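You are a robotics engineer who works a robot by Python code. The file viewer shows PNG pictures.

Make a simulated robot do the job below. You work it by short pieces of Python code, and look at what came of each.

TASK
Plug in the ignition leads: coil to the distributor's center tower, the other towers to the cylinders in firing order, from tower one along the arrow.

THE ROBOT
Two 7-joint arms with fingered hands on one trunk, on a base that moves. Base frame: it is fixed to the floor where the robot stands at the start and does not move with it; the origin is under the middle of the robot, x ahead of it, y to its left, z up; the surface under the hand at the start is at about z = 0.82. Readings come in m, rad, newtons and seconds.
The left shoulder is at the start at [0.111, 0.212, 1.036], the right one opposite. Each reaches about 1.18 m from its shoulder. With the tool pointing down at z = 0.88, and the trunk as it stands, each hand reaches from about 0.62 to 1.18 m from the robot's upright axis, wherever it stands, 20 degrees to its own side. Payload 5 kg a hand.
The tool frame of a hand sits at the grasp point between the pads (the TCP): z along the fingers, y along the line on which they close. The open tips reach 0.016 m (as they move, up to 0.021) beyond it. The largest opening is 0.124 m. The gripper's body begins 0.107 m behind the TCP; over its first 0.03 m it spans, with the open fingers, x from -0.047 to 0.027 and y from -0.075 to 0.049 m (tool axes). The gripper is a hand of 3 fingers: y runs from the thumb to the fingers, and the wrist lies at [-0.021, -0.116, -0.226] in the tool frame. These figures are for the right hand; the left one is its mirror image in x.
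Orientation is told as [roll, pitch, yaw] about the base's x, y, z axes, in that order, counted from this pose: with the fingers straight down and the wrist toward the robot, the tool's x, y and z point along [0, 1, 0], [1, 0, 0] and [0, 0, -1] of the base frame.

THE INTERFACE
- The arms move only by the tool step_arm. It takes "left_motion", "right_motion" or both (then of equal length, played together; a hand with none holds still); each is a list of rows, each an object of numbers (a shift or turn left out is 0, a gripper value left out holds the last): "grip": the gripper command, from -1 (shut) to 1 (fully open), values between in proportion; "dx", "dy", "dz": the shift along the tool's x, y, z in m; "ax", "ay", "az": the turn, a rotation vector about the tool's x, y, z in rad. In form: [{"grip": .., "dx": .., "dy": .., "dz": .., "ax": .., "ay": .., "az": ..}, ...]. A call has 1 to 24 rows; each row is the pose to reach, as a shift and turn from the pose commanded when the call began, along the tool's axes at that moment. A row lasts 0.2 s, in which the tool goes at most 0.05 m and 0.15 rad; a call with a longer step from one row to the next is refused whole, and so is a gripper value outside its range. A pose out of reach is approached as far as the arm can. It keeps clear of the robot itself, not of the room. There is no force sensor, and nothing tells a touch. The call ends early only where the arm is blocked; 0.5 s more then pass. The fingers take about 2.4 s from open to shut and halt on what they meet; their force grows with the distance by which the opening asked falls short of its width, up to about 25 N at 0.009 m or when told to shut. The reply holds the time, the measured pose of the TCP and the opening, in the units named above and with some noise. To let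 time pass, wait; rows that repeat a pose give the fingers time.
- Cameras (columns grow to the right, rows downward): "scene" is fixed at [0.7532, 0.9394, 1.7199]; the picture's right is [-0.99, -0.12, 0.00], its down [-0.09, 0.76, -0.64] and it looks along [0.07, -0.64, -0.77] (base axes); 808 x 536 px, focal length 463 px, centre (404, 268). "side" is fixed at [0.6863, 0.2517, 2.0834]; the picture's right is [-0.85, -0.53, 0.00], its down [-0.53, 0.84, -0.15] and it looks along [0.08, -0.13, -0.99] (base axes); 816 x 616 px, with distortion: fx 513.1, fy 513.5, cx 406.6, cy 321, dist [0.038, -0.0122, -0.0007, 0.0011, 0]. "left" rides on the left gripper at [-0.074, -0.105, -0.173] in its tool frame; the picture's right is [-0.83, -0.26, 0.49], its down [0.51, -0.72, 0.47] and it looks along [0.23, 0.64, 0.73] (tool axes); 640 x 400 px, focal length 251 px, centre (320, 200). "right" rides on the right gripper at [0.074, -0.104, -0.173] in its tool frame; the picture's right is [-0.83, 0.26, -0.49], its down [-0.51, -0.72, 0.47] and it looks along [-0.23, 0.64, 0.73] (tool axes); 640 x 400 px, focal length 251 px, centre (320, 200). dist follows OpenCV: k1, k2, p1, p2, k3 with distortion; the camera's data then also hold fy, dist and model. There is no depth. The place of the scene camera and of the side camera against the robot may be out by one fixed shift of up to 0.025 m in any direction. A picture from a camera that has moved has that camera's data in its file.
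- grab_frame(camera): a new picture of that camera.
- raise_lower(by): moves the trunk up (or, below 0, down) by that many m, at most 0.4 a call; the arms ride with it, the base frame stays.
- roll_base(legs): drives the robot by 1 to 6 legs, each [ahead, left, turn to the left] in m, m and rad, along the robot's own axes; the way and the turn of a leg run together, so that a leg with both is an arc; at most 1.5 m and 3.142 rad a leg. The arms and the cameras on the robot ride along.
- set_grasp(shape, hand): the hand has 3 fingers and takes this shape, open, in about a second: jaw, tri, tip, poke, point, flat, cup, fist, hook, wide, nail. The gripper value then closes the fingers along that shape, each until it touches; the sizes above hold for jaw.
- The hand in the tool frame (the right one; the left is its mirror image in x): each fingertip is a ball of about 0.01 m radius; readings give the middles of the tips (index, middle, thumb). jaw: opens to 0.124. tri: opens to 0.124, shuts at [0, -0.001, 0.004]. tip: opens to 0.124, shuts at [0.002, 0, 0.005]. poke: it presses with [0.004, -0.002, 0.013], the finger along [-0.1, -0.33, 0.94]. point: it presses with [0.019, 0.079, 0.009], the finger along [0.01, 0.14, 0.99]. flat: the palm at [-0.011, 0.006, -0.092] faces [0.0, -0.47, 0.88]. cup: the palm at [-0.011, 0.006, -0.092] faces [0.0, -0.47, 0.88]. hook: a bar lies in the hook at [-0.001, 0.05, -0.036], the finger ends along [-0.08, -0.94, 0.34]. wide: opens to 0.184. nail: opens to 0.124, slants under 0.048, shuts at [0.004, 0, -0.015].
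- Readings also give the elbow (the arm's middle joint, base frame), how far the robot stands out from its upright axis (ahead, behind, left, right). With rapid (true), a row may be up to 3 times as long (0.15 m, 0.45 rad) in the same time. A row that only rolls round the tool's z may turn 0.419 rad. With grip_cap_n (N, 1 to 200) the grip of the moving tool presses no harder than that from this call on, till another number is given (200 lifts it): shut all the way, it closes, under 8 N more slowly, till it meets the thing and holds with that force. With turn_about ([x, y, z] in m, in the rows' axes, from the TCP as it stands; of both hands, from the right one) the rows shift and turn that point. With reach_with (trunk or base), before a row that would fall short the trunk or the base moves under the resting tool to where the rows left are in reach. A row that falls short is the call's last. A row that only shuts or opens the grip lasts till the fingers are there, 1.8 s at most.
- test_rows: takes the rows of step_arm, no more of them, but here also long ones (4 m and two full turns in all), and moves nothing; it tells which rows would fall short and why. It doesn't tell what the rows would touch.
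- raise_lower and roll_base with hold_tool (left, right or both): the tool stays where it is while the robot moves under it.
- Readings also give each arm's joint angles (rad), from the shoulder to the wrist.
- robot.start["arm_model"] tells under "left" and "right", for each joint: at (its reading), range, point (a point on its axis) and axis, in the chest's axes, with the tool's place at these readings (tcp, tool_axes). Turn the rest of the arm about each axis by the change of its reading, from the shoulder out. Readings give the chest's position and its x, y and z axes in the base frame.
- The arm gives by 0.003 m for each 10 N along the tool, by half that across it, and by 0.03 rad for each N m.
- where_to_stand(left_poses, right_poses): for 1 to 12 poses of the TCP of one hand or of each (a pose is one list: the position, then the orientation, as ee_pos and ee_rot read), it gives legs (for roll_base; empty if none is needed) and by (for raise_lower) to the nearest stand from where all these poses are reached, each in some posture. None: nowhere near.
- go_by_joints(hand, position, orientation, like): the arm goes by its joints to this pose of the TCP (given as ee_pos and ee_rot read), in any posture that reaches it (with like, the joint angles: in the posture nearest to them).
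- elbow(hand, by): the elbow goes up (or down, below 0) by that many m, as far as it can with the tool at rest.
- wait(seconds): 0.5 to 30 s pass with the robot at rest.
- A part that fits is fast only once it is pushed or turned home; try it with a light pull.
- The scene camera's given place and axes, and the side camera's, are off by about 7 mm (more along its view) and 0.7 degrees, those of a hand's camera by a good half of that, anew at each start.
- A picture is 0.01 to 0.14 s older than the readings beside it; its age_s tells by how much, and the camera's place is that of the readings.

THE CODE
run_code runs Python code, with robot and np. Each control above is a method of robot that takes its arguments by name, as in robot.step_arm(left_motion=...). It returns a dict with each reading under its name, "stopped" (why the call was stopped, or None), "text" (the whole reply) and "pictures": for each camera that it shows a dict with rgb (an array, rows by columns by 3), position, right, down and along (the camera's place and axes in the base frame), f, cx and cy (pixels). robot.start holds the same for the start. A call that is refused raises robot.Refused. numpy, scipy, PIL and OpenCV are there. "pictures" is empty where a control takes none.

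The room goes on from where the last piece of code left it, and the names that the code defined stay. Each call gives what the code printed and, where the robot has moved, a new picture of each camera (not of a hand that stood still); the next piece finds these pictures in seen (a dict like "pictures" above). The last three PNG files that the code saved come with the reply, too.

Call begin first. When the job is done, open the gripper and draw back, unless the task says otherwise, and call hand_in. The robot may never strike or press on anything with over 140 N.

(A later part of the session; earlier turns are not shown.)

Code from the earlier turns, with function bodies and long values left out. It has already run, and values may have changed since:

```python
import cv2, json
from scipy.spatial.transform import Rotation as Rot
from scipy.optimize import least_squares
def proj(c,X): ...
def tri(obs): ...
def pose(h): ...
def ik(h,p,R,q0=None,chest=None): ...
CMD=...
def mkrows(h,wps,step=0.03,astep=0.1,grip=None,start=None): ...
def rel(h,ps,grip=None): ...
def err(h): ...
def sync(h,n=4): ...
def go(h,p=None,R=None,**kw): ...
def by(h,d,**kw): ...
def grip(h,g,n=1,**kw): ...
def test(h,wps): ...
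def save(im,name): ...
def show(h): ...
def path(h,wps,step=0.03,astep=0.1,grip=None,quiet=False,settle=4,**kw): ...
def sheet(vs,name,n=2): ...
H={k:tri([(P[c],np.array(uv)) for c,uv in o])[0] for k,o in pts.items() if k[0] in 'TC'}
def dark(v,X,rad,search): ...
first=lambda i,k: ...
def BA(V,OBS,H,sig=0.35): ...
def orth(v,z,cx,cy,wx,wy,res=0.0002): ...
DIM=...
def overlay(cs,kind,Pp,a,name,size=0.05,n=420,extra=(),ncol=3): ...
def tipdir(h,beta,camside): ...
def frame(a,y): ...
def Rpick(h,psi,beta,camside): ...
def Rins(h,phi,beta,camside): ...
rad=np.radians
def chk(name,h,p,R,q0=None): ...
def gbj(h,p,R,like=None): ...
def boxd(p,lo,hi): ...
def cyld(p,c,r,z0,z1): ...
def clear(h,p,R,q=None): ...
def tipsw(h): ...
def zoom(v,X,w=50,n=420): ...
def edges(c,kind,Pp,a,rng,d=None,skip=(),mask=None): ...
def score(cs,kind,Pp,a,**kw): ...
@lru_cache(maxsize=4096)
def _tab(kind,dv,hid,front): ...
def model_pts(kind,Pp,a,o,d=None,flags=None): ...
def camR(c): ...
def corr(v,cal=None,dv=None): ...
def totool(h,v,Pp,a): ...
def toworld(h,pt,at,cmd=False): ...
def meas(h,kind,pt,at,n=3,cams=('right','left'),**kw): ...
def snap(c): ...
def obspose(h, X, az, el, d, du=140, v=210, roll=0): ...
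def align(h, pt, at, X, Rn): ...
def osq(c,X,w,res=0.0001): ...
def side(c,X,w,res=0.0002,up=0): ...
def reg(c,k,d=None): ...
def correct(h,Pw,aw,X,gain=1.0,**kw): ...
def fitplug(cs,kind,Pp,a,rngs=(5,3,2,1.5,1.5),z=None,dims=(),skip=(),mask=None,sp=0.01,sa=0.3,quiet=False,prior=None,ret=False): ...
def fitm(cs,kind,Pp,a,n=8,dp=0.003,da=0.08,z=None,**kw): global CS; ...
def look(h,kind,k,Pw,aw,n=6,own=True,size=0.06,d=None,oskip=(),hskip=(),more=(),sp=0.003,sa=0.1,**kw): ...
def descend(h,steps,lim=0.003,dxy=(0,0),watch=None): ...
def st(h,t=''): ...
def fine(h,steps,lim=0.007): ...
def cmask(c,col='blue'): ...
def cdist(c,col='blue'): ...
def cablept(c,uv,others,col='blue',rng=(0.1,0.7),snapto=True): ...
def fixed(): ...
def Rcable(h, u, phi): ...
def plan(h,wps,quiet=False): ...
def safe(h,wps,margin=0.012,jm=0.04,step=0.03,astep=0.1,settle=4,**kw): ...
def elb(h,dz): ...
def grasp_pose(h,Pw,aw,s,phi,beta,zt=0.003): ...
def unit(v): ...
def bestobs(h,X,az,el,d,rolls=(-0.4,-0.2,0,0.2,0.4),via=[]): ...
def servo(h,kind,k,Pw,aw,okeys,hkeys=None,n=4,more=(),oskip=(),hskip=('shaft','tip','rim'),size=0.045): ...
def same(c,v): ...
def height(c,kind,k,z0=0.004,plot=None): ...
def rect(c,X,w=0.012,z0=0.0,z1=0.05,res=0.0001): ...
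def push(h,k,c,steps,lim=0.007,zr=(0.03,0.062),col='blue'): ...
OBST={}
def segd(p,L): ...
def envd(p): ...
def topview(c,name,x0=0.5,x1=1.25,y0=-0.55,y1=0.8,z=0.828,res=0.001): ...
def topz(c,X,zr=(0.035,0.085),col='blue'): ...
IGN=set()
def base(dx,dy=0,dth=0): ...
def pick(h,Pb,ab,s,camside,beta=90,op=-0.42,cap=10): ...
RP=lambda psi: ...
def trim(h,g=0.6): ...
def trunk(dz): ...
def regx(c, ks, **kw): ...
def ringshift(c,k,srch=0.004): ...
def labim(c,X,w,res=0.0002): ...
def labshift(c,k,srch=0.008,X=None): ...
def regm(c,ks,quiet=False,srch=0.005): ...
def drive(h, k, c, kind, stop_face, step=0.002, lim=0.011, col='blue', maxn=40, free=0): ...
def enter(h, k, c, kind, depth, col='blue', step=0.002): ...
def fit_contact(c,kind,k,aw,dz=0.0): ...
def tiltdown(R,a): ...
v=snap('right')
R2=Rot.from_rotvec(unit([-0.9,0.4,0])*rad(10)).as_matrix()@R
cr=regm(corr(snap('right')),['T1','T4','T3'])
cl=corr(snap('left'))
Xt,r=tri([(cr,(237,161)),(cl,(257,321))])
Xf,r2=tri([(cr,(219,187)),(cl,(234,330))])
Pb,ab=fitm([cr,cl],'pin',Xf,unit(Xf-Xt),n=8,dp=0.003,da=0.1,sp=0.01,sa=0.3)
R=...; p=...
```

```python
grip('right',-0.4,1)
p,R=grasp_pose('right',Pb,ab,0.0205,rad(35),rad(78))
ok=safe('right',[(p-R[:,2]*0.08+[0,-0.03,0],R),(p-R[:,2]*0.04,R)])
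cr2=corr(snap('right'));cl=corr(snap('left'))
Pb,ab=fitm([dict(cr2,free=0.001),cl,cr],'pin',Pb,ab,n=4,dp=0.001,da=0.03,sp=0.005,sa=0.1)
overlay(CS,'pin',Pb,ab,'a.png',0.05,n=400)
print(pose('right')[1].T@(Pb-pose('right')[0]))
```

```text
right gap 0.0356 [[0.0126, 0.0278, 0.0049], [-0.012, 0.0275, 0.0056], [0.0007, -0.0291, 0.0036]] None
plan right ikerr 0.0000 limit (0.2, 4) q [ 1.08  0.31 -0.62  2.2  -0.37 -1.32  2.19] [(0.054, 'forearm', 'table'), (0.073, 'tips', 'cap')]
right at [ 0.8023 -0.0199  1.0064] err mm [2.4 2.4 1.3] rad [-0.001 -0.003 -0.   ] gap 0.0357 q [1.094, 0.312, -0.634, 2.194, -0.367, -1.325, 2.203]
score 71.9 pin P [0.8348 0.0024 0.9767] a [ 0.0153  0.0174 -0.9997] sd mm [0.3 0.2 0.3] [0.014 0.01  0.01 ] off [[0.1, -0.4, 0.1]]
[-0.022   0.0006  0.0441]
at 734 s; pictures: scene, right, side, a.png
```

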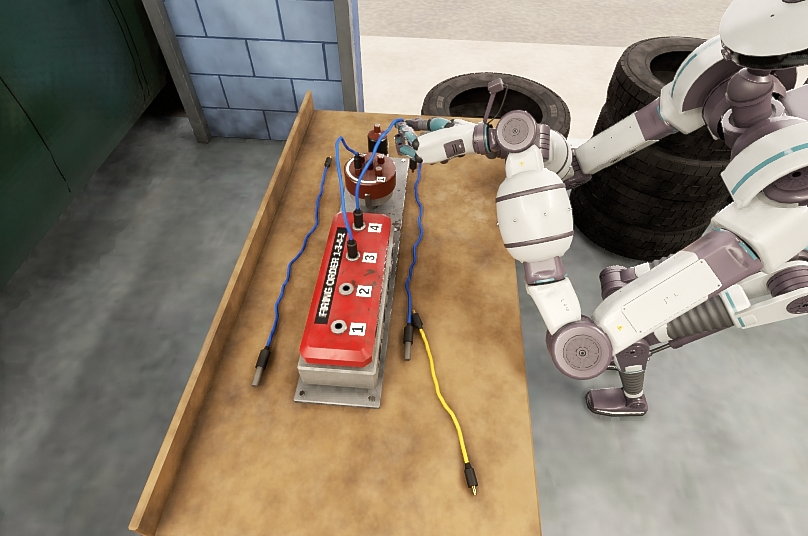

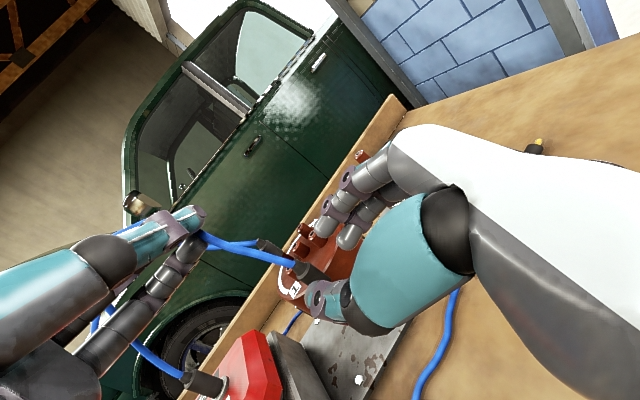

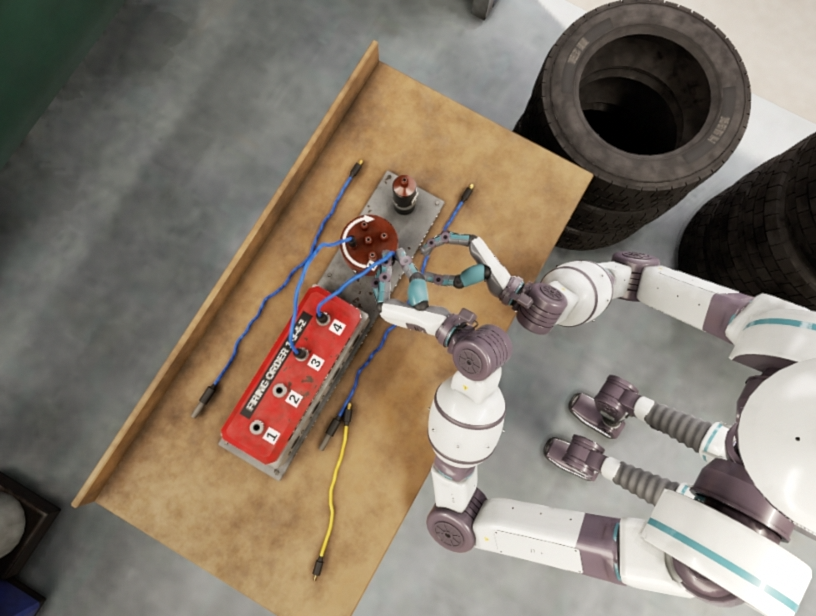

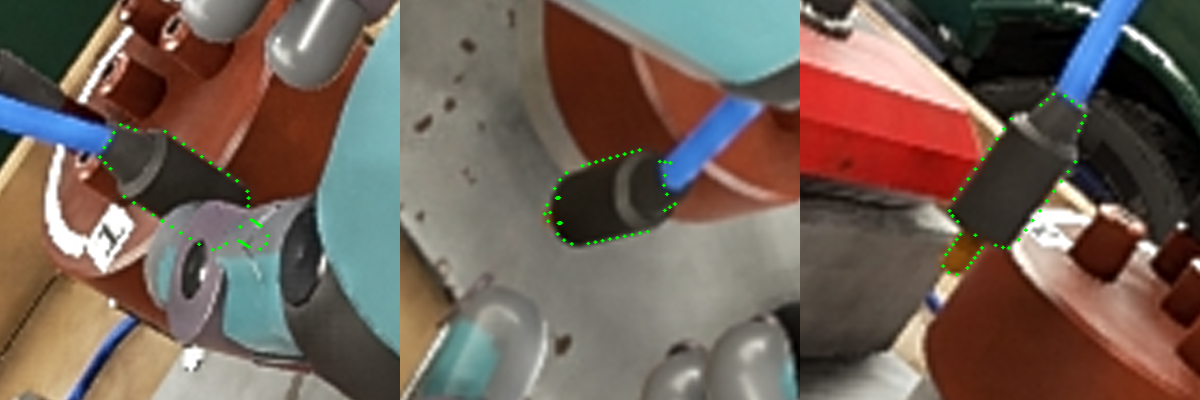

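```python
def goto_meas(h,p,R,n=2,step=0.012):
    # reach p by the measured pose
    go(h,p,R,step=step,astep=0.06,quiet=True)
    for i in range(n):
        e=np.mean([pose(h)[0]],0)-p
        if np.linalg.norm(e)<0.0009:break
        go(h,CMD[h][0]-0.8*e,R,step=0.004,quiet=True,settle=3)
    print(h,'off target mm',np.round((pose(h)[0]-p)*1000,1))
p,R=grasp_pose('right',Pb,ab,0.0205,rad(35),rad(78),zt=0.004)
goto_meas('right',p,R)
grip('right',-1,3,grip_cap_n=8)
grip('right',-1,2,grip_cap_n=20)
save(snap('left')['rgb'],'a.png')
```

```text
right off target mm [-0.3 -0.7  0.9]
right gap 0.0097 [[0.0114, 0.0128, 0.0051], [-0.0127, 0.0138, 0.0048], [-0.0003, -0.0165, 0.0049]] None
right gap 0.0086 [[0.0119, 0.0119, 0.0048], [-0.0127, 0.0138, 0.0048], [0.001, -0.0157, 0.003]] None
at 741 s; pictures: scene, right, side, a.png
```

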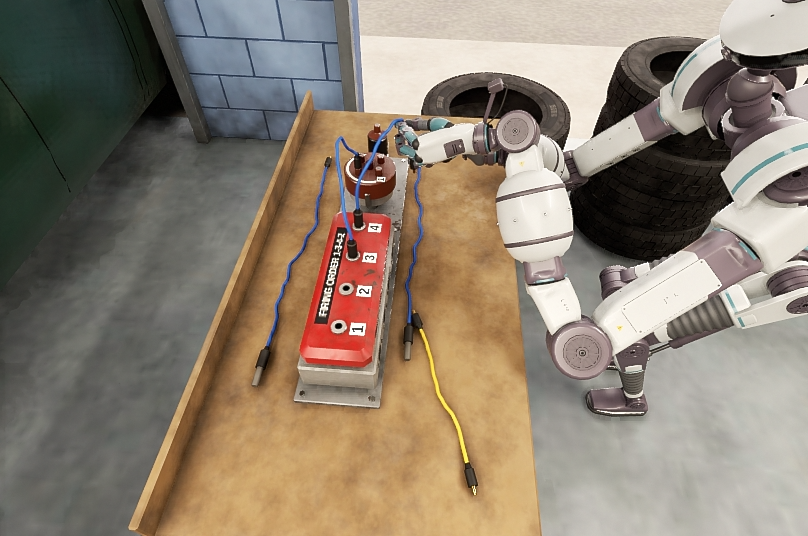

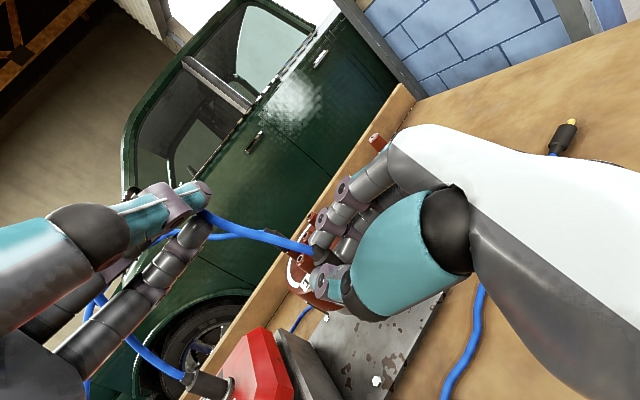

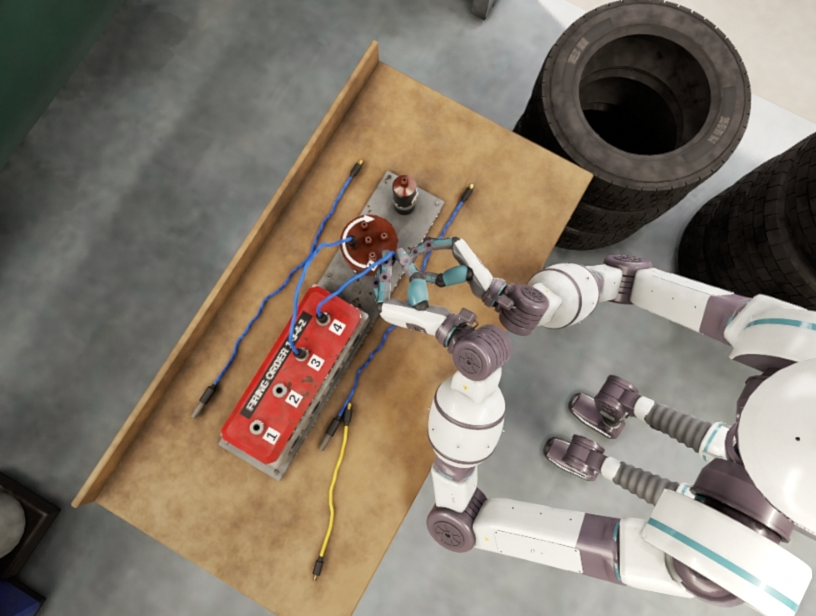

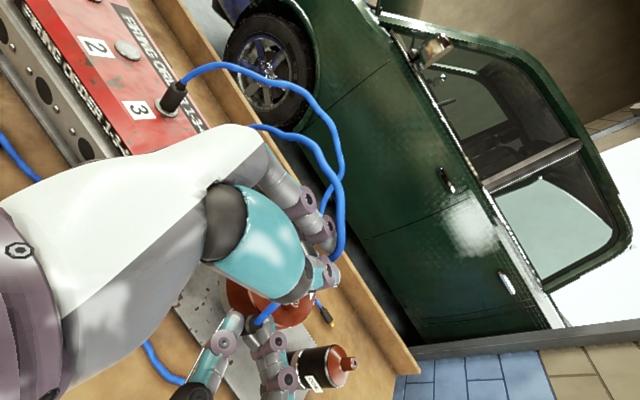

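```python
grip('left',-0.45,2)
p,R=CMD['left'];go('left',p-R[:,2]*0.07,R,step=0.015)
for az,el,dd_ in[(150,20,0.33),(135,20,0.33),(165,20,0.33)]:
    bestobs('left',H['T3']+[0,0,0.01],az,el,dd_,rolls=(-0.3,0,0.3))
```

```text
left gap 0.0349 [[-0.0121, 0.0273, 0.0043], [0.0123, 0.0264, 0.0038], [0.0003, -0.0284, 0.0043]] None
left at [0.8102 0.0828 1.12  ] err mm [ 0.6 -0.3 -0.5] rad [ 0.005 -0.004 -0.002] gap 0.0348 q [1.407, 0.562, -0.557, 2.232, 0.271, -1.482, 2.321]
150 -0.3 [0.905 0.141 1.031] [-0.28 -0.72 -0.05] plan left ikerr 0.0000 limit (0.34, 4) q [ 1.67  0.88 -1.    1.94  0.35 -0.81  1.18] [(0.046, 'knuckle', 'cableC'), (0.047, 'fingers', 'cableC')]
150 0 [0.914 0.133 1.062] [ 0.09 -0.8  -0.41] plan left ikerr 0.0000 limit (0.33, 4) q [ 1.79  0.89 -1.1   1.92  0.35 -0.72  0.97] [(0.037, 'fingers', 'cableC'), (0.053, 'forearm', 'table')]
150 0.3 [0.918 0.117 1.092] [ 0.49 -0.77 -0.8 ] plan left ikerr 0.0000 limit (0.33, 4) q [ 1.92  0.89 -1.22  1.91  0.35 -0.64  0.75] [(0.047, 'fingers', 'cableC'), (0.052, 'forearm', 'table')]
135 -0.3 [0.951 0.152 1.031] [-0.28 -0.72 -0.31] plan left ikerr 0.0000 limit (0.37, 4) q [ 1.87  0.92 -1.23  1.7   0.85 -0.38  0.78] [(-0.009, 'knuckle', 'cableC'), (0.016, 'fingers', 'cableC')]
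135 0 [0.958 0.142 1.062] [ 0.09 -0.8  -0.67] plan left ikerr 0.0000 limit (0.35, 4) q [ 2.09  0.92 -1.47  1.68  0.8  -0.23  0.68] [(-0.003, 'fingers', 'cableC'), (0.008, 'knuckle', 'cableC')]
135 0.3 [0.957 0.126 1.092] [ 0.49 -0.77 -1.06] plan left ikerr 0.0000 limit (0.34, 4) q [ 2.27  0.91 -1.67  1.68  0.61 -0.12  0.69] [(0.011, 'fingers', 'cableC'), (0.025, 'tips', 'cableC')]
165 -0.3 [0.864 0.118 1.031] [-0.28 -0.72  0.21] plan left ikerr 0.0000 limit (0.32, 4) q [ 1.67  0.79 -1.03  2.09  0.1  -1.25  1.38] [(0.051, 'forearm', 'table'), (0.063, 'tips', 'engine')]
165 0 [0.875 0.113 1.062] [ 0.09 -0.8  -0.15] plan left ikerr 0.0000 limit (0.32, 4) q [ 1.78  0.8  -1.11  2.07  0.12 -1.17  1.14] [(0.051, 'forearm', 'table'), (0.078, 'fingers', 'cableC')]
165 0.3 [0.882 0.099 1.092] [ 0.49 -0.77 -0.54] plan left ikerr 0.0000 limit (0.32, 4) q [ 1.89  0.8  -1.19  2.05  0.14 -1.1   0.9 ] [(0.05, 'forearm', 'table'), (0.08, 'fingers', 'cableC')]
at 745 s; pictures: scene, left, side
```

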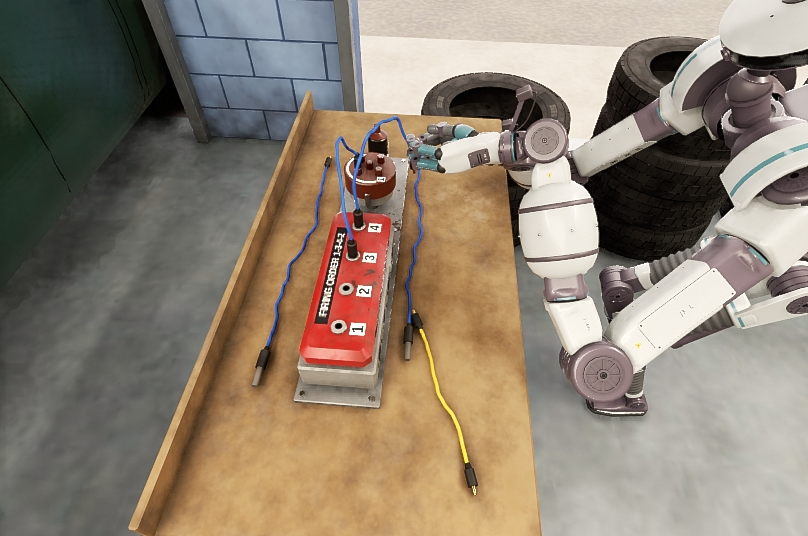

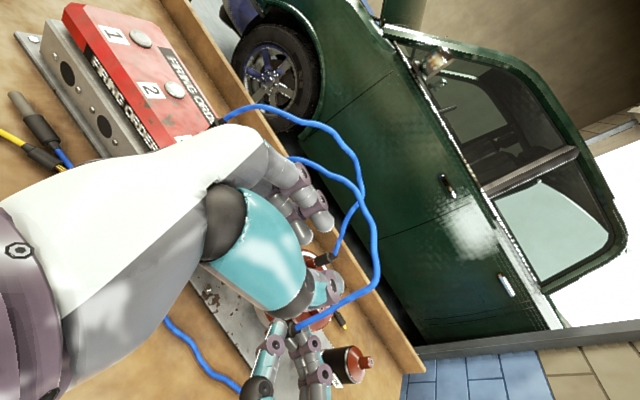

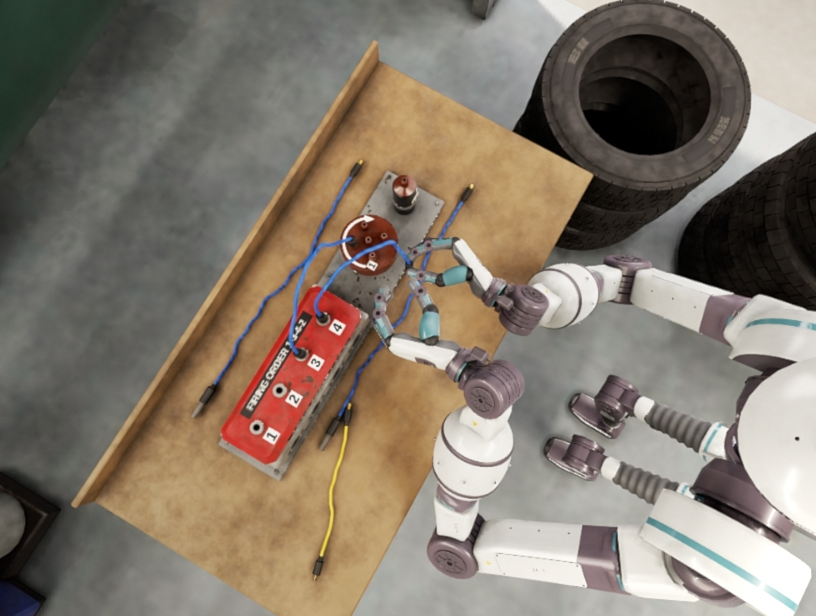

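```python
grip('right',-1,2,grip_cap_n=25)
p,R=pose('right');pt=R.T@(Pb-p);at=R.T@ab;print(pt,at)
pt=np.array([-0.0202,0,0.0075]);at=tipdir('right',rad(78),0)
p1,R1=align('right',pt,at,H['T3']+[0,0,0.035],Rins('right',rad(47),rad(78),0))
ok=safe('right',[(np.array([0.84,-0.01,1.045]),CMD['right'][1]),(p1+[-0.02,-0.01,0.012],R1),(p1,R1)],step=0.015,margin=0.005)
if ok:
    p,R=obspose('left',H['T3']+[0,0,0.01],rad(165),rad(17),0.31,roll=-0.15);print(p)
    safe('left',[(p,R)])
```

```text
right gap 0.008 [[0.0122, 0.0111, 0.0034], [-0.0137, 0.0144, 0.0056], [0.0014, -0.0152, 0.0026]] None
[-0.0196  0.0004  0.0081] [-0.9792  0.0026  0.2029]
plan right ikerr 0.0000 limit (0.46, 4) q [ 1.35  0.35 -0.57  1.78  0.05 -0.97  2.04] [(0.008, 'forearm', 'table'), (0.039, 'knuckle', 'coil')]
right at [ 0.9706 -0.0288  1.0385] err mm [1.6 0.4 2.3] rad [ 0.003 -0.001 -0.001] gap 0.0076 q [1.349, 0.342, -0.571, 1.772, 0.04, -0.965, 2.042]
[0.8856 0.1124 1.0335]
plan left ikerr 0.0000 limit (0.32, 4) q [ 1.69  0.78 -1.09  2.05  0.01 -1.16  1.31] [(0.052, 'forearm', 'table'), (0.067, 'tips', 'engine')]
left at [0.8846 0.1132 1.0353] err mm [-1.   0.8  1.8] rad [-0.001  0.004 -0.004] gap 0.0348 q [1.689, 0.785, -1.08, 2.051, 0.017, -1.155, 1.307]
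at 754 s; pictures: scene, right, left, side
```

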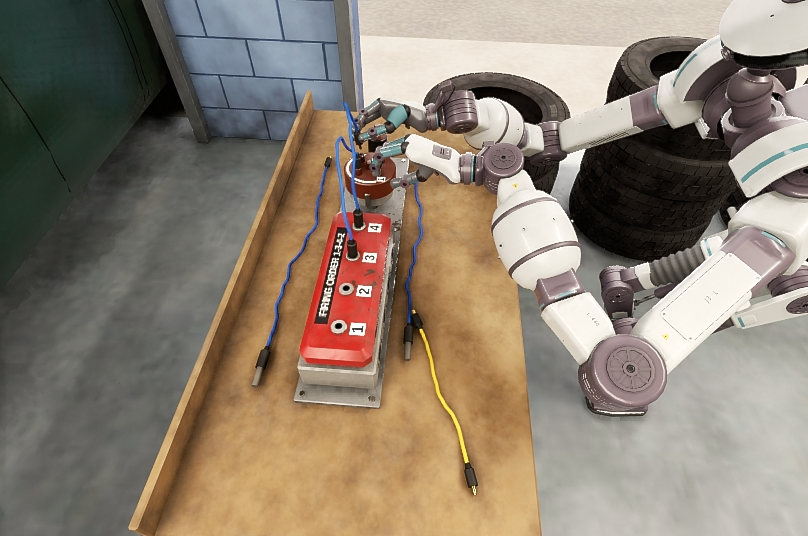

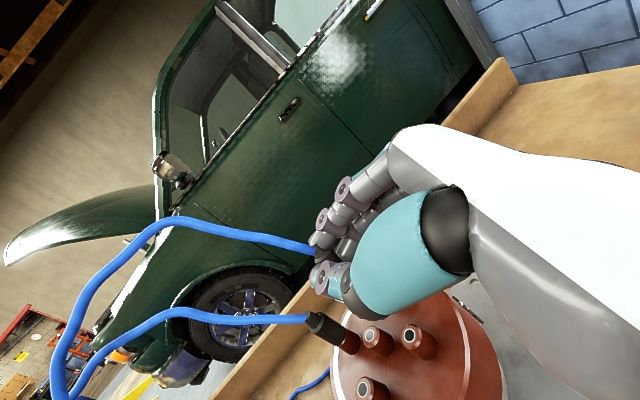

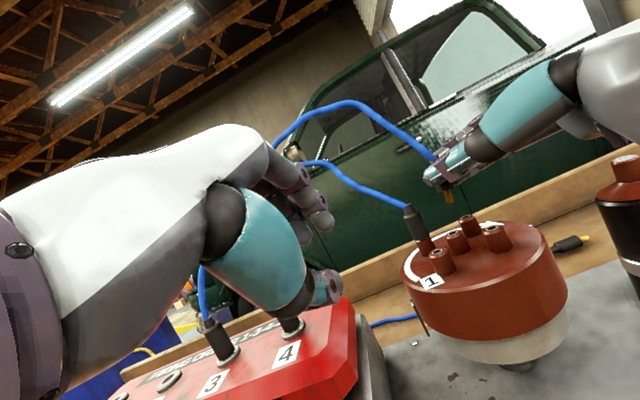

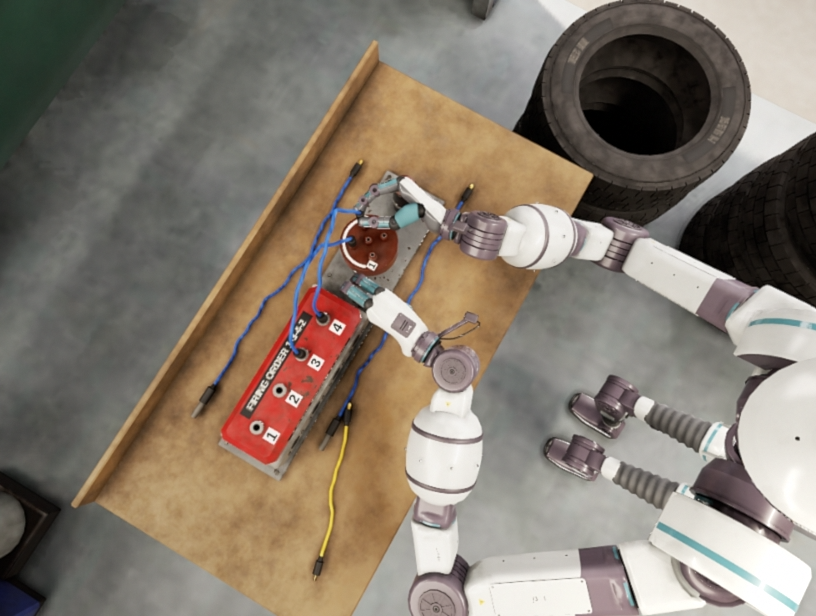

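```python
p,R=pose('right');Pw=p+R@pt;aw=R@at
cA=regm(corr(snap('left')),['T1','T4','TC','T3','CO'])
cO=dict(regm(corr(snap('right')),['T1','T4','TC']),skip=('shaft','tip','rim'),free=0.0005)
Pw,aw=fitm([cA,cO],'pin',Pw,aw,n=8,dp=0.002,da=0.06,sp=0.004,sa=0.15)
print('tip-hole',np.round((Pw+aw*0.015-H['T3'])*1000,1),'tool',R.T@(Pw-p),R.T@aw)
overlay(CS,'pin',Pw,aw,'a.png',0.045,n=550,extra=[H['T3']])
```

```text
regm left [-0.  -1.3 -0.5 -1.4  1.1  0.4] res px [-0.1 -0.1  0.2  0.  -0.   0.2  0.  -0.  -0.1 -0. ]
regm right [ 0.3 -0.3 -0.6 -0.9  0.1 -1.2] res px [ 0.  -0.  -0.1  0.1  0.  -0.1]
score 21.6 pin P [ 0.9734 -0.0222  1.0156] a [-0.0603  0.0727 -0.9955] sd mm [1.6 0.4 0.6] [0.046 0.014 0.011] off [[0.0, 0.1, 0.0]]
tip-hole [ 1.3  5.8 20.7] tool [-0.0211 -0.0026  0.0111] [-0.9719 -0.0928  0.2162]
at 754 s; pictures: a.png
```

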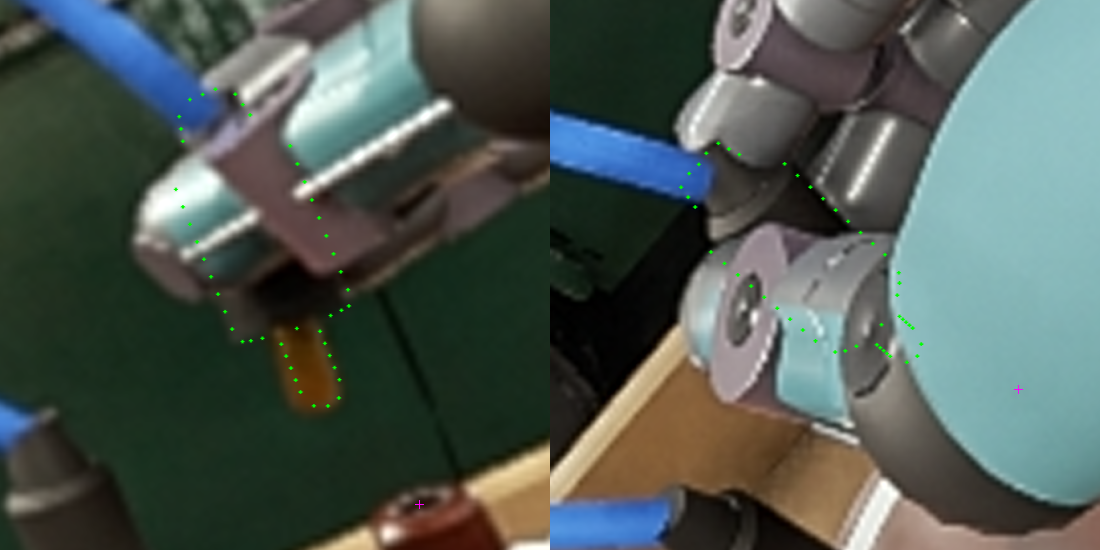

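```python
print(DIM)
im=cA['rgb'];uv=proj(cA,Pw+aw*0.008).astype(int);print(im[uv[1]-1:uv[1]+2,uv[0]-6:uv[0]+5])
```

```text
{'pin': {'rs': 0.003, 'ls': 0.015, 'rb': 0.009, 'lb': 0.03, 'lt': 0.01, 'rt0': 0.0062, 'rt1': 0.004}, 'boot': {'rs': 0.006, 'ls': 0.0403, 'rb': 0.0102, 'lb': 0.04, 'lt': 0.01, 'rt0': 0.0065, 'rt1': 0.004}}
[[[26 40 26]
  [36 40 22]
  [61 49 23]
  [79 54 18]
  [78 48  8]
  [76 45  4]
  [77 45  4]
  [82 49  7]
  [87 55 16]
  [82 61 28]
  [47 44 20]]

 [[25 41 27]
  [32 39 22]
  [54 46 22]
  [77 54 20]
  [85 54 15]
  [79 45  4]
  [79 45  3]
  [83 46  5]
  [87 52 11]
  [89 61 27]
  [65 55 29]]

 [[23 41 27]
  [28 38 22]
  [47 43 21]
  [77 56 24]
  [90 58 18]
  [87 51  9]
  [84 46  4]
  [86 48  5]
  [88 50  8]
  [91 58 21]
  [80 63 34]]]
at 754 s; pictures: none, as the robot has not moved
```

```python
def brassy(c):
    im=c['rgb'].astype(float);return im[...,1]-1.6*im[...,2]+0.25*np.clip(im[...,0]-im[...,1],-20,30)
def segdist(q,a,b):
    d=b-a;t=np.clip(((q-a)@d)/(d@d),0,1);return np.linalg.norm(q-a-t[:,None]*d,axis=1),((q-a)@d)/(d@d)
def pin2d(c,Pw,aw,srch=8):
    # fits the brass pin as a capsule in the picture; gives the centre of its round end and a point 9 mm up its axis
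    B=brassy(c);T=Pw+aw*0.012;t0=proj(c,T);b0=proj(c,Pw+aw*0.003);r=0.003*c['f']/np.linalg.norm(T-c['position'])/( ((T-c['position'])@c['along']/np.linalg.norm(T-c['position']))**1.5)
    w=int(srch+np.linalg.norm(t0-b0)+r+6);x0,y0=np.round(t0).astype(int)
    U,V=np.meshgrid(np.arange(max(0,x0-w),min(B.shape[1],x0+w+1)),np.arange(max(0,y0-w),min(B.shape[0],y0+w+1)));q=np.c_[U.ravel(),V.ravel()].astype(float);val=B[V.ravel(),U.ravel()]
    best=None
    for dx in np.arange(-srch,srch+.1,1):
        for dy in np.arange(-srch,srch+.1,1):
            o=np.array([dx,dy]);d,t=segdist(q,b0+o,t0+o);ins=d<r*0.8;out=(d>r+0.8)&(d<r+3)&(t>0)
            s=val[ins].mean()-np.clip(val[out],0,None).mean()*1.5
            if best is None or s>best[0]:best=(s,o)
    t1,b1=t0+best[1],b0+best[1];L=np.linalg.norm(t0-b0)
    for it in range(2):
        d,t=segdist(q,b1,t1);fg=np.percentile(val[d<r*0.8],50);m=(d<r+2.5)&(t>0.0);qq=q[m];al=np.clip(np.clip(val[m],0,None)/max(fg*0.85,1),0,1)
        def f(x):
            u=np.array([np.cos(x[2]),np.sin(x[2])]);d,_=segdist(qq,x[:2]-u*L*1.5,x[:2]);return np.r_[1/(1+np.exp((d-x[3])/0.38))-al,(x[3]-r)/1.0]
        u=t1-b1;s=least_squares(f,np.r_[t1,np.arctan2(u[1],u[0]),r],loss='soft_l1',f_scale=0.3)
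        t1=s.x[:2];b1=t1-L*np.array([np.cos(s.x[2]),np.sin(s.x[2])])
    return dict(t=t1,b=b1,r=s.x[3],r0=r,fg=fg,rms=float(np.sqrt(np.mean(s.fun**2))))
def root2d(c,Pw,aw,kind='pin',col='blue'):
    # where the coloured cable meets the dark taper
    J=Pw-aw*(DIM[kind]['lb']+DIM[kind]['lt']);j0=proj(c,J);u=unit(proj(c,J+aw*0.005)-j0);sc=c['f']/np.linalg.norm(J-c['position']);K=6;w=int(sc*0.014)+2
    M=np.array([[1/K,0,j0[0]-w],[0,1/K,j0[1]-w]]);im=cv2.warpAffine(c['rgb'],M,(2*w*K,2*w*K),flags=cv2.INTER_CUBIC|cv2.WARP_INVERSE_MAP).astype(float)
    s=im[...,2]-im[...,0] if col=='blue' else im[...,1]-im[...,2]-20
    m=s>0.5*np.percentile(s,97);n,lb=cv2.connectedComponents(m.astype(np.uint8));ys,xs=np.nonzero(m)
    if len(xs)==0:return None
    q=np.c_[xs,ys]/K+j0-w;l=lb[ys,xs];k=l[np.linalg.norm(q-j0,axis=1).argmin()];q=q[l==k]
    far=q[np.linalg.norm(q-j0,axis=1)>0.008*sc];v=unit(j0-far.mean(0)) if len(far) else u
    for it in range(2):
        t=q@v;e=q[t>np.percentile(t,99.5)-0.003*sc].mean(0);g=q[np.abs(t-(t.max()-0.007*sc))<0.002*sc]
        if len(g):v=unit(e-g.mean(0))
    return e+v*0.0008*sc
def fitpin(views,roots,Pw,aw,k=None,col='blue',sa=0.1,name='a.png',srch=8,rw=0.5):
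    ob=[(c,pin2d(c,Pw,aw,srch)) for c in views];rt=[(c,root2d(c,Pw,aw,'pin',col)) for c in roots];rt=[x for x in rt if x[1] is not None]
    T0=Pw+aw*0.012;a0=unit(aw)
    def f(x):
        T=T0+x[:3];a=unit(a0+x[3:]);r=[x[:3]/0.006,(a-a0)/sa,[x[3:]@a0*100]]
        for c,o in ob:
            t=proj(c,T);b=proj(c,T-a*0.009);u=unit(o['t']-o['b']);n=np.array([-u[1],u[0]])
            r.append([(t-o['t'])@n/0.2,(t-o['t'])@u/0.35,((b-t)@n)/0.35])
        for c,j in rt:r.append((proj(c,T-a*0.052)-j)/(rw*(2 if np.linalg.norm(T-c['position'])<0.24 else 1.4)))
        return np.concatenate(r)
    s=least_squares(f,np.zeros(6),x_scale=[1e-3]*3+[0.03]*3);T=T0+s.x[:3];a=unit(a0+s.x[3:]);P=T-a*0.012
    sd=np.sqrt(np.diag(np.linalg.pinv(s.jac.T@s.jac)))
    print('pin face',P,'a',np.round(a,3),'sd mm',np.round(sd[:3]*1000,1),np.round(sd[3:5],3),'res',np.round(s.fun[7:],1),[(round(o['r']/o['r0'],2),int(o['fg']),round(o['rms'],2)) for c,o in ob])
    if k:print('tip-hole',np.round((P+a*0.015-H[k])*1000,1))
    cs=list(views)+[c for c in roots if not any(c is v for v in views)];ex=[]
    ims=[]
    for c in cs:
        C=P-a*0.01;uv=proj(c,C);w=0.04*c['f']/((C-c['position'])@c['along']);n=480;sc=n/(2*w)
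        im=cv2.warpAffine(c['rgb'],np.array([[1/sc,0,uv[0]-w],[0,1/sc,uv[1]-w]]),(n,n),flags=cv2.INTER_CUBIC|cv2.WARP_INVERSE_MAP)
        tp=lambda q:tuple(np.round((q-uv+w)*sc).astype(int).tolist())
        for q in proj(c,model_pts('pin',P,a,c['position'])[0]):cv2.circle(im,tp(q),1,(0,255,0),-1)
        for c_,o in ob:
            if c_ is c:cv2.line(im,tp(o['t']),tp(o['b']),(255,255,255),1)
        for c_,j in rt:
            if c_ is c:cv2.drawMarker(im,tp(j),(255,0,0),cv2.MARKER_CROSS,9,1)
        if k:cv2.drawMarker(im,tp(proj(c,H[k])),(255,0,255),cv2.MARKER_CROSS,9,1)
        ims.append(im)
    save(np.hstack(ims),name);return P,a
OBST['D']=np.array([H['C4']+[0,0,0.05],[0.945,0.17,1.06],[0.96,0.10,1.12],[0.975,0.03,1.13],[0.973,-0.02,1.06]]);IGN.discard('D')
bestobs('left',H['T3']+[0,0,0.01],128,15,0.38,rolls=(-0.3,0,0.3,0.6))
bestobs('left',H['T3']+[0,0,0.01],195,12,0.33,rolls=(-0.3,0,0.3))
Pw,aw=fitpin([cA],[cA,cO],Pw,aw,'T3')
```

```text
128 -0.3 [0.941 0.194 1.031] [-0.34 -0.79 -0.4 ] plan left ikerr 0.0000 limit (0.6, 4) q [ 2.22  1.01 -1.75  1.64  0.65  0.05  1.18] [(-0.014, 'tips', 'cableD'), (-0.01, 'knuckle', 'cableC')]
128 0 [0.945 0.185 1.064] [ 0.08 -0.88 -0.79] plan left ikerr 0.0000 limit (0.6, 4) q [ 2.22  1.   -1.7   1.64  0.43  0.1   1.12] [(-0.012, 'tips', 'cableD'), (-0.004, 'fingers', 'cableC')]
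128 0.3 [0.941 0.172 1.094] [ 0.53 -0.86 -1.21] plan left ikerr 0.0000 limit (0.55, 4) q [ 2.22  1.   -1.65  1.65  0.25  0.15  1.01] [(0.0, 'tips', 'cableD'), (0.02, 'fingers', 'cableD')]
128 0.6 [0.929 0.153 1.12 ] [ 0.89 -0.72 -1.55] plan left ikerr 0.0000 limit (0.51, 4) q [ 2.21  1.   -1.6   1.68  0.07  0.19  0.91] [(0.014, 'tips', 'cableD'), (0.031, 'fingers', 'cableD')]
195 -0.3 [0.802 0.044 1.011] [-0.38 -0.84  0.8 ] plan left ikerr 0.0000 limit (0.02, 6) q [ 1.63  0.4  -1.19  2.06 -0.48 -1.99  1.46] [(0.029, 'forearm', 'table'), (0.057, 'fingers', 'cableD')]
195 0 [0.809 0.044 1.044] [ 0.07 -0.94  0.39] plan left ikerr 0.0000 limit (0.05, 6) q [ 1.75  0.43 -1.26  2.06 -0.41 -1.96  1.22] [(0.056, 'fingers', 'cableD'), (0.072, 'forearm', 'table')]
195 0.3 [0.819 0.034 1.074] [ 0.55 -0.91 -0.06] plan left ikerr 0.0000 limit (0.1, 6) q [ 1.87  0.43 -1.33  2.04 -0.32 -1.91  0.99] [(0.051, 'fingers', 'cableD'), (0.076, 'tips', 'cableD')]
pin face [ 0.9786 -0.0225  1.0135] a [ 0.147  0.031 -0.989] sd mm [2.1 0.6 0.6] [0.031 0.014] res [ 0.   0.6  0.   0.1 -0.8 -0.6 -0.1] [(np.float64(1.14), 42, 0.09)]
tip-hole [ 9.6  4.9 18.8]
at 754 s; pictures: a.png
```

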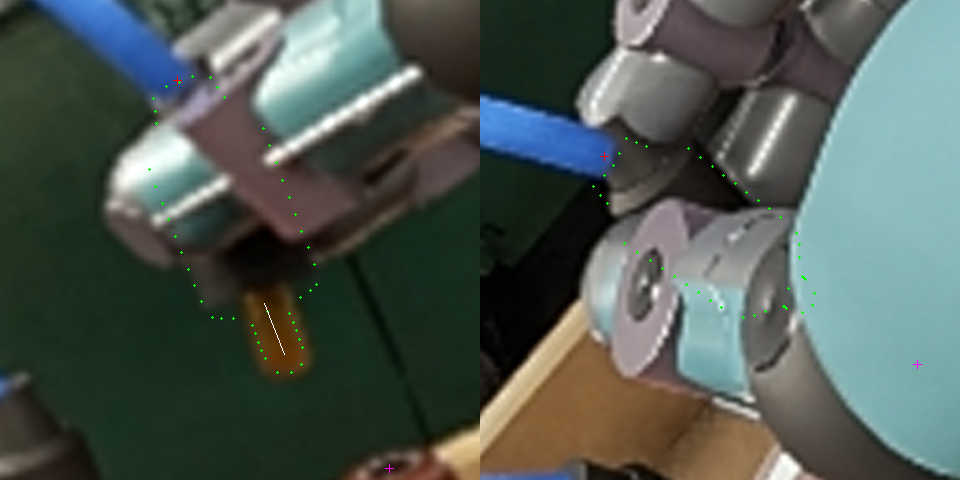

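```python
OBS1=CMD['left']
for az,d_ in[(130,0.46),(135,0.42),(132,0.40)]:
    bestobs('left',H['T3']+[0,0,0.01],az,15,d_,rolls=(0,0.3,0.6))
```

```text
130 0 [0.888 0.244 1.084] [ 0.08 -0.88 -0.75] plan left ikerr 0.0000 limit (0.52, 4) q [ 2.34  1.17 -1.8   1.78  0.47  0.09  1.11] [(0.033, 'fingers', 'cableD'), (0.036, 'tips', 'cableD')]
130 0.3 [0.884 0.23  1.115] [ 0.53 -0.86 -1.18] plan left ikerr 0.0000 limit (0.49, 4) q [ 2.34  1.16 -1.75  1.79  0.3   0.14  1.  ] [(0.035, 'fingers', 'cableD'), (0.04, 'tips', 'cableD')]
130 0.6 [0.873 0.211 1.14 ] [ 0.89 -0.72 -1.52] plan left ikerr 0.0000 limit (0.46, 4) q [ 2.33  1.16 -1.7   1.82  0.13  0.18  0.9 ] [(0.038, 'fingers', 'cableD'), (0.046, 'tips', 'cableD')]
135 0 [0.892 0.208 1.074] [ 0.08 -0.88 -0.66] plan left ikerr 0.0000 limit (0.53, 4) q [ 2.04  1.13 -1.45  1.85  0.49 -0.14  0.99] [(0.032, 'fingers', 'cableD'), (0.033, 'tips', 'cableD')]
135 0.3 [0.889 0.194 1.104] [ 0.53 -0.86 -1.09] plan left ikerr 0.0000 limit (0.49, 4) q [ 2.15  1.12 -1.54  1.86  0.36 -0.07  0.88] [(0.035, 'fingers', 'cableD'), (0.037, 'tips', 'cableD')]
135 0.6 [0.88  0.174 1.13 ] [ 0.89 -0.72 -1.43] plan left ikerr 0.0000 limit (0.46, 4) q [ 2.24  1.11 -1.61  1.89  0.22 -0.02  0.77] [(0.038, 'fingers', 'cableD'), (0.045, 'tips', 'cableD')]
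132 0 [0.917 0.197 1.069] [ 0.08 -0.88 -0.72] plan left ikerr 0.0000 limit (0.55, 4) q [ 2.14  1.07 -1.58  1.76  0.48 -0.03  1.03] [(0.013, 'tips', 'cableD'), (0.02, 'fingers', 'cableC')]
132 0.3 [0.914 0.183 1.099] [ 0.53 -0.86 -1.14] plan left ikerr 0.0000 limit (0.52, 4) q [ 2.2   1.06 -1.61  1.77  0.31  0.02  0.95] [(0.021, 'tips', 'cableD'), (0.031, 'fingers', 'cableD')]
132 0.6 [0.903 0.164 1.125] [ 0.89 -0.72 -1.48] plan left ikerr 0.0000 limit (0.49, 4) q [ 2.24  1.06 -1.62  1.79  0.15  0.07  0.85] [(0.033, 'tips', 'cableD'), (0.035, 'fingers', 'cableD')]
at 754 s; pictures: none, as the robot has not moved
```

```python
p,R=obspose('left',H['T3']+[0,0,0.01],rad(138),rad(16),0.40,roll=0.0)
if safe('left',[(p,R)]):
    OBS2=CMD['left']
    cB=regm(corr(snap('left')),['T1','T4','TC','T3','CO'])
    Pw,aw=fitpin([cA,cB],[cA,cB,cO],Pw,aw,'T3')
    p,R=pose('right');print('tool',R.T@(Pw-p),R.T@aw)
```

```text
plan left ikerr 0.0000 limit (0.52, 4) q [ 1.95  1.09 -1.32  1.88  0.48 -0.27  0.96] [(0.03, 'tips', 'cableD'), (0.032, 'fingers', 'cableD')]
left at [0.8952 0.19   1.0728] err mm [0.  0.4 0.5] rad [ 0.003 -0.002  0.001] gap 0.0348 q [1.918, 1.086, -1.281, 1.881, 0.527, -0.279, 0.901]
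regm left [-2.7 -5.6 -1.2 -3.5  3.3 14.3] res px [ 0.1  0.1  0.9 -0.5  0.1 -0.1 -0.5  0.2 -0.5  0.2]
pin face [ 0.9723 -0.021   1.0151] a [ 0.018  0.054 -0.998] sd mm [0.6 0.3 0.3] [0.021 0.011] res [-1.1  2.5  0.7  1.7  1.3 -1.4 -1.3 -2.9  0.4 -3.6 -2.6 -0.3] [(np.float64(1.17), 42, 0.09), (np.float64(1.29), 39, 0.14)]
tip-hole [ 1.4  6.7 20.2]
tool [-0.0216 -0.004   0.0113] [-0.9665 -0.0223  0.2558]
at 756 s; pictures: scene, left, side, a.png
```

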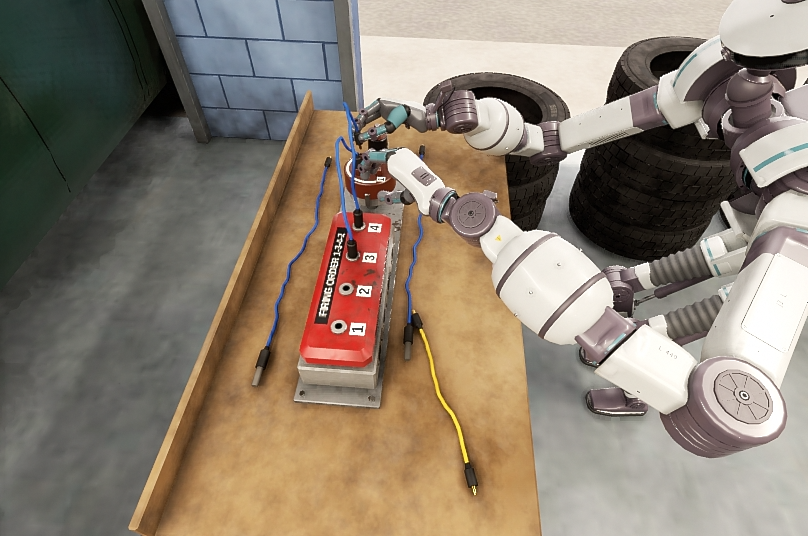

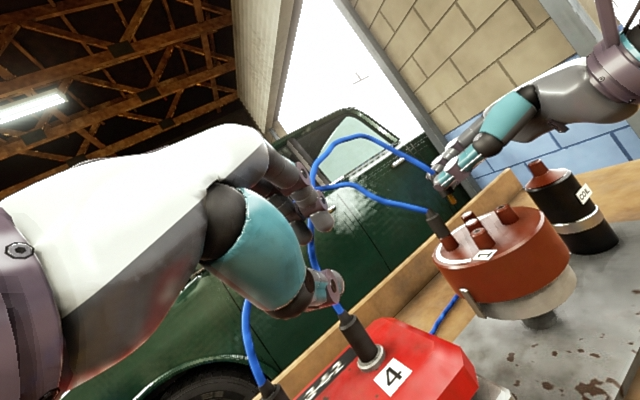

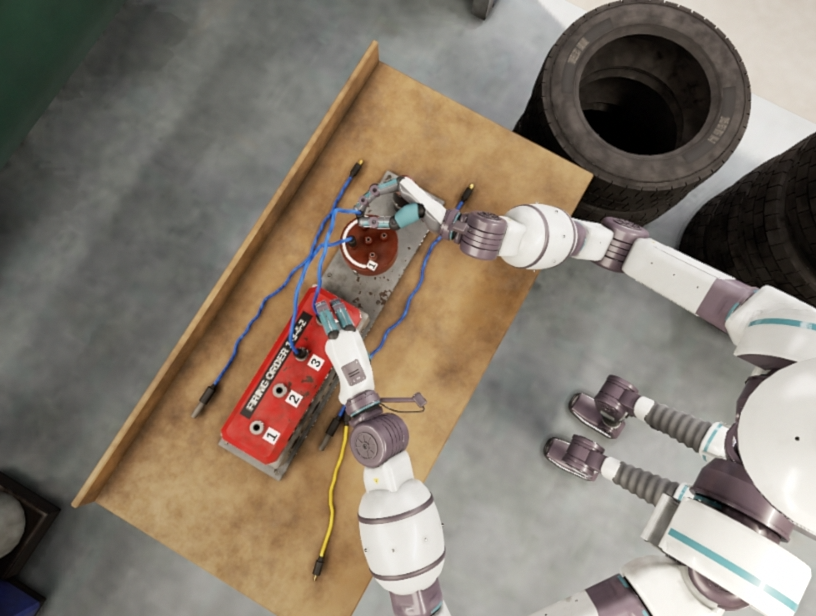

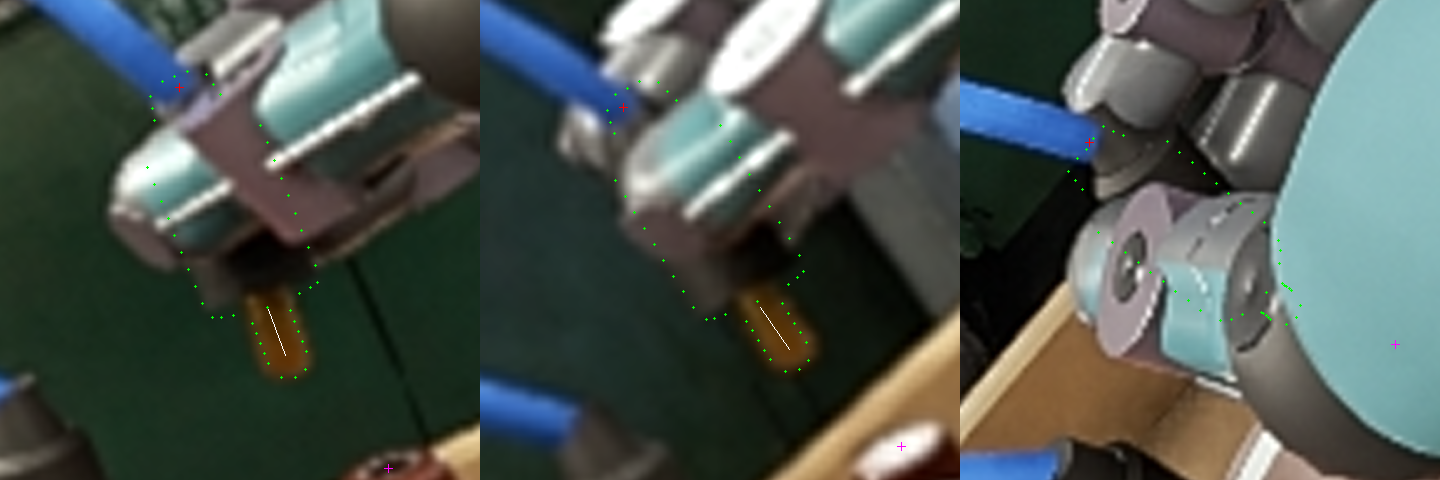

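```python
robot.wait(seconds=0.6)
cB=regm(corr(snap('left')),['T1','T4','TC','T3','CO','L4'])
cO=dict(regm(corr(snap('right')),['T1','T4','TC']))
Pw,aw=fitpin([cA,cB],[cA,cB,cO],Pw,aw,'T3')
p,R=pose('right');print('tool',R.T@(Pw-p),R.T@aw)
save(np.hstack([side(cA,H['T3'],0.035,res=0.00012,up=0.015),side(cB,H['T3'],0.035,res=0.00012,up=0.015)]),'b.png')
```

```text
regm left [-4.6 -2.2  0.6  3.8 -0.3  3. ] res px [ 0.5 -0.   0.2  0.   1.3 -0.6 -0.3  0.2 -1.9  0.2 -0.3  0. ]
regm right [ 0.1 -0.3 -0.3 -0.8  0.5 -1.2] res px [-0.   0.  -0.1  0.1  0.1 -0.1]
pin face [ 0.9703 -0.0206  1.0158] a [-0.024  0.07  -0.997] sd mm [0.6 0.3 0.3] [0.022 0.011] res [-0.9  2.3  0.3  1.4  2.  -2.2 -1.2 -3.9 -0.3 -2.9 -2.8 -0.5] [(np.float64(1.13), 42, 0.09), (np.float64(1.35), 41, 0.15)]
tip-hole [-1.2  7.4 20.9]
tool [-0.0211 -0.0058  0.0101] [-0.9689 -0.0646  0.239 ]
at 757 s; pictures: scene, side, a.png, b.png
```

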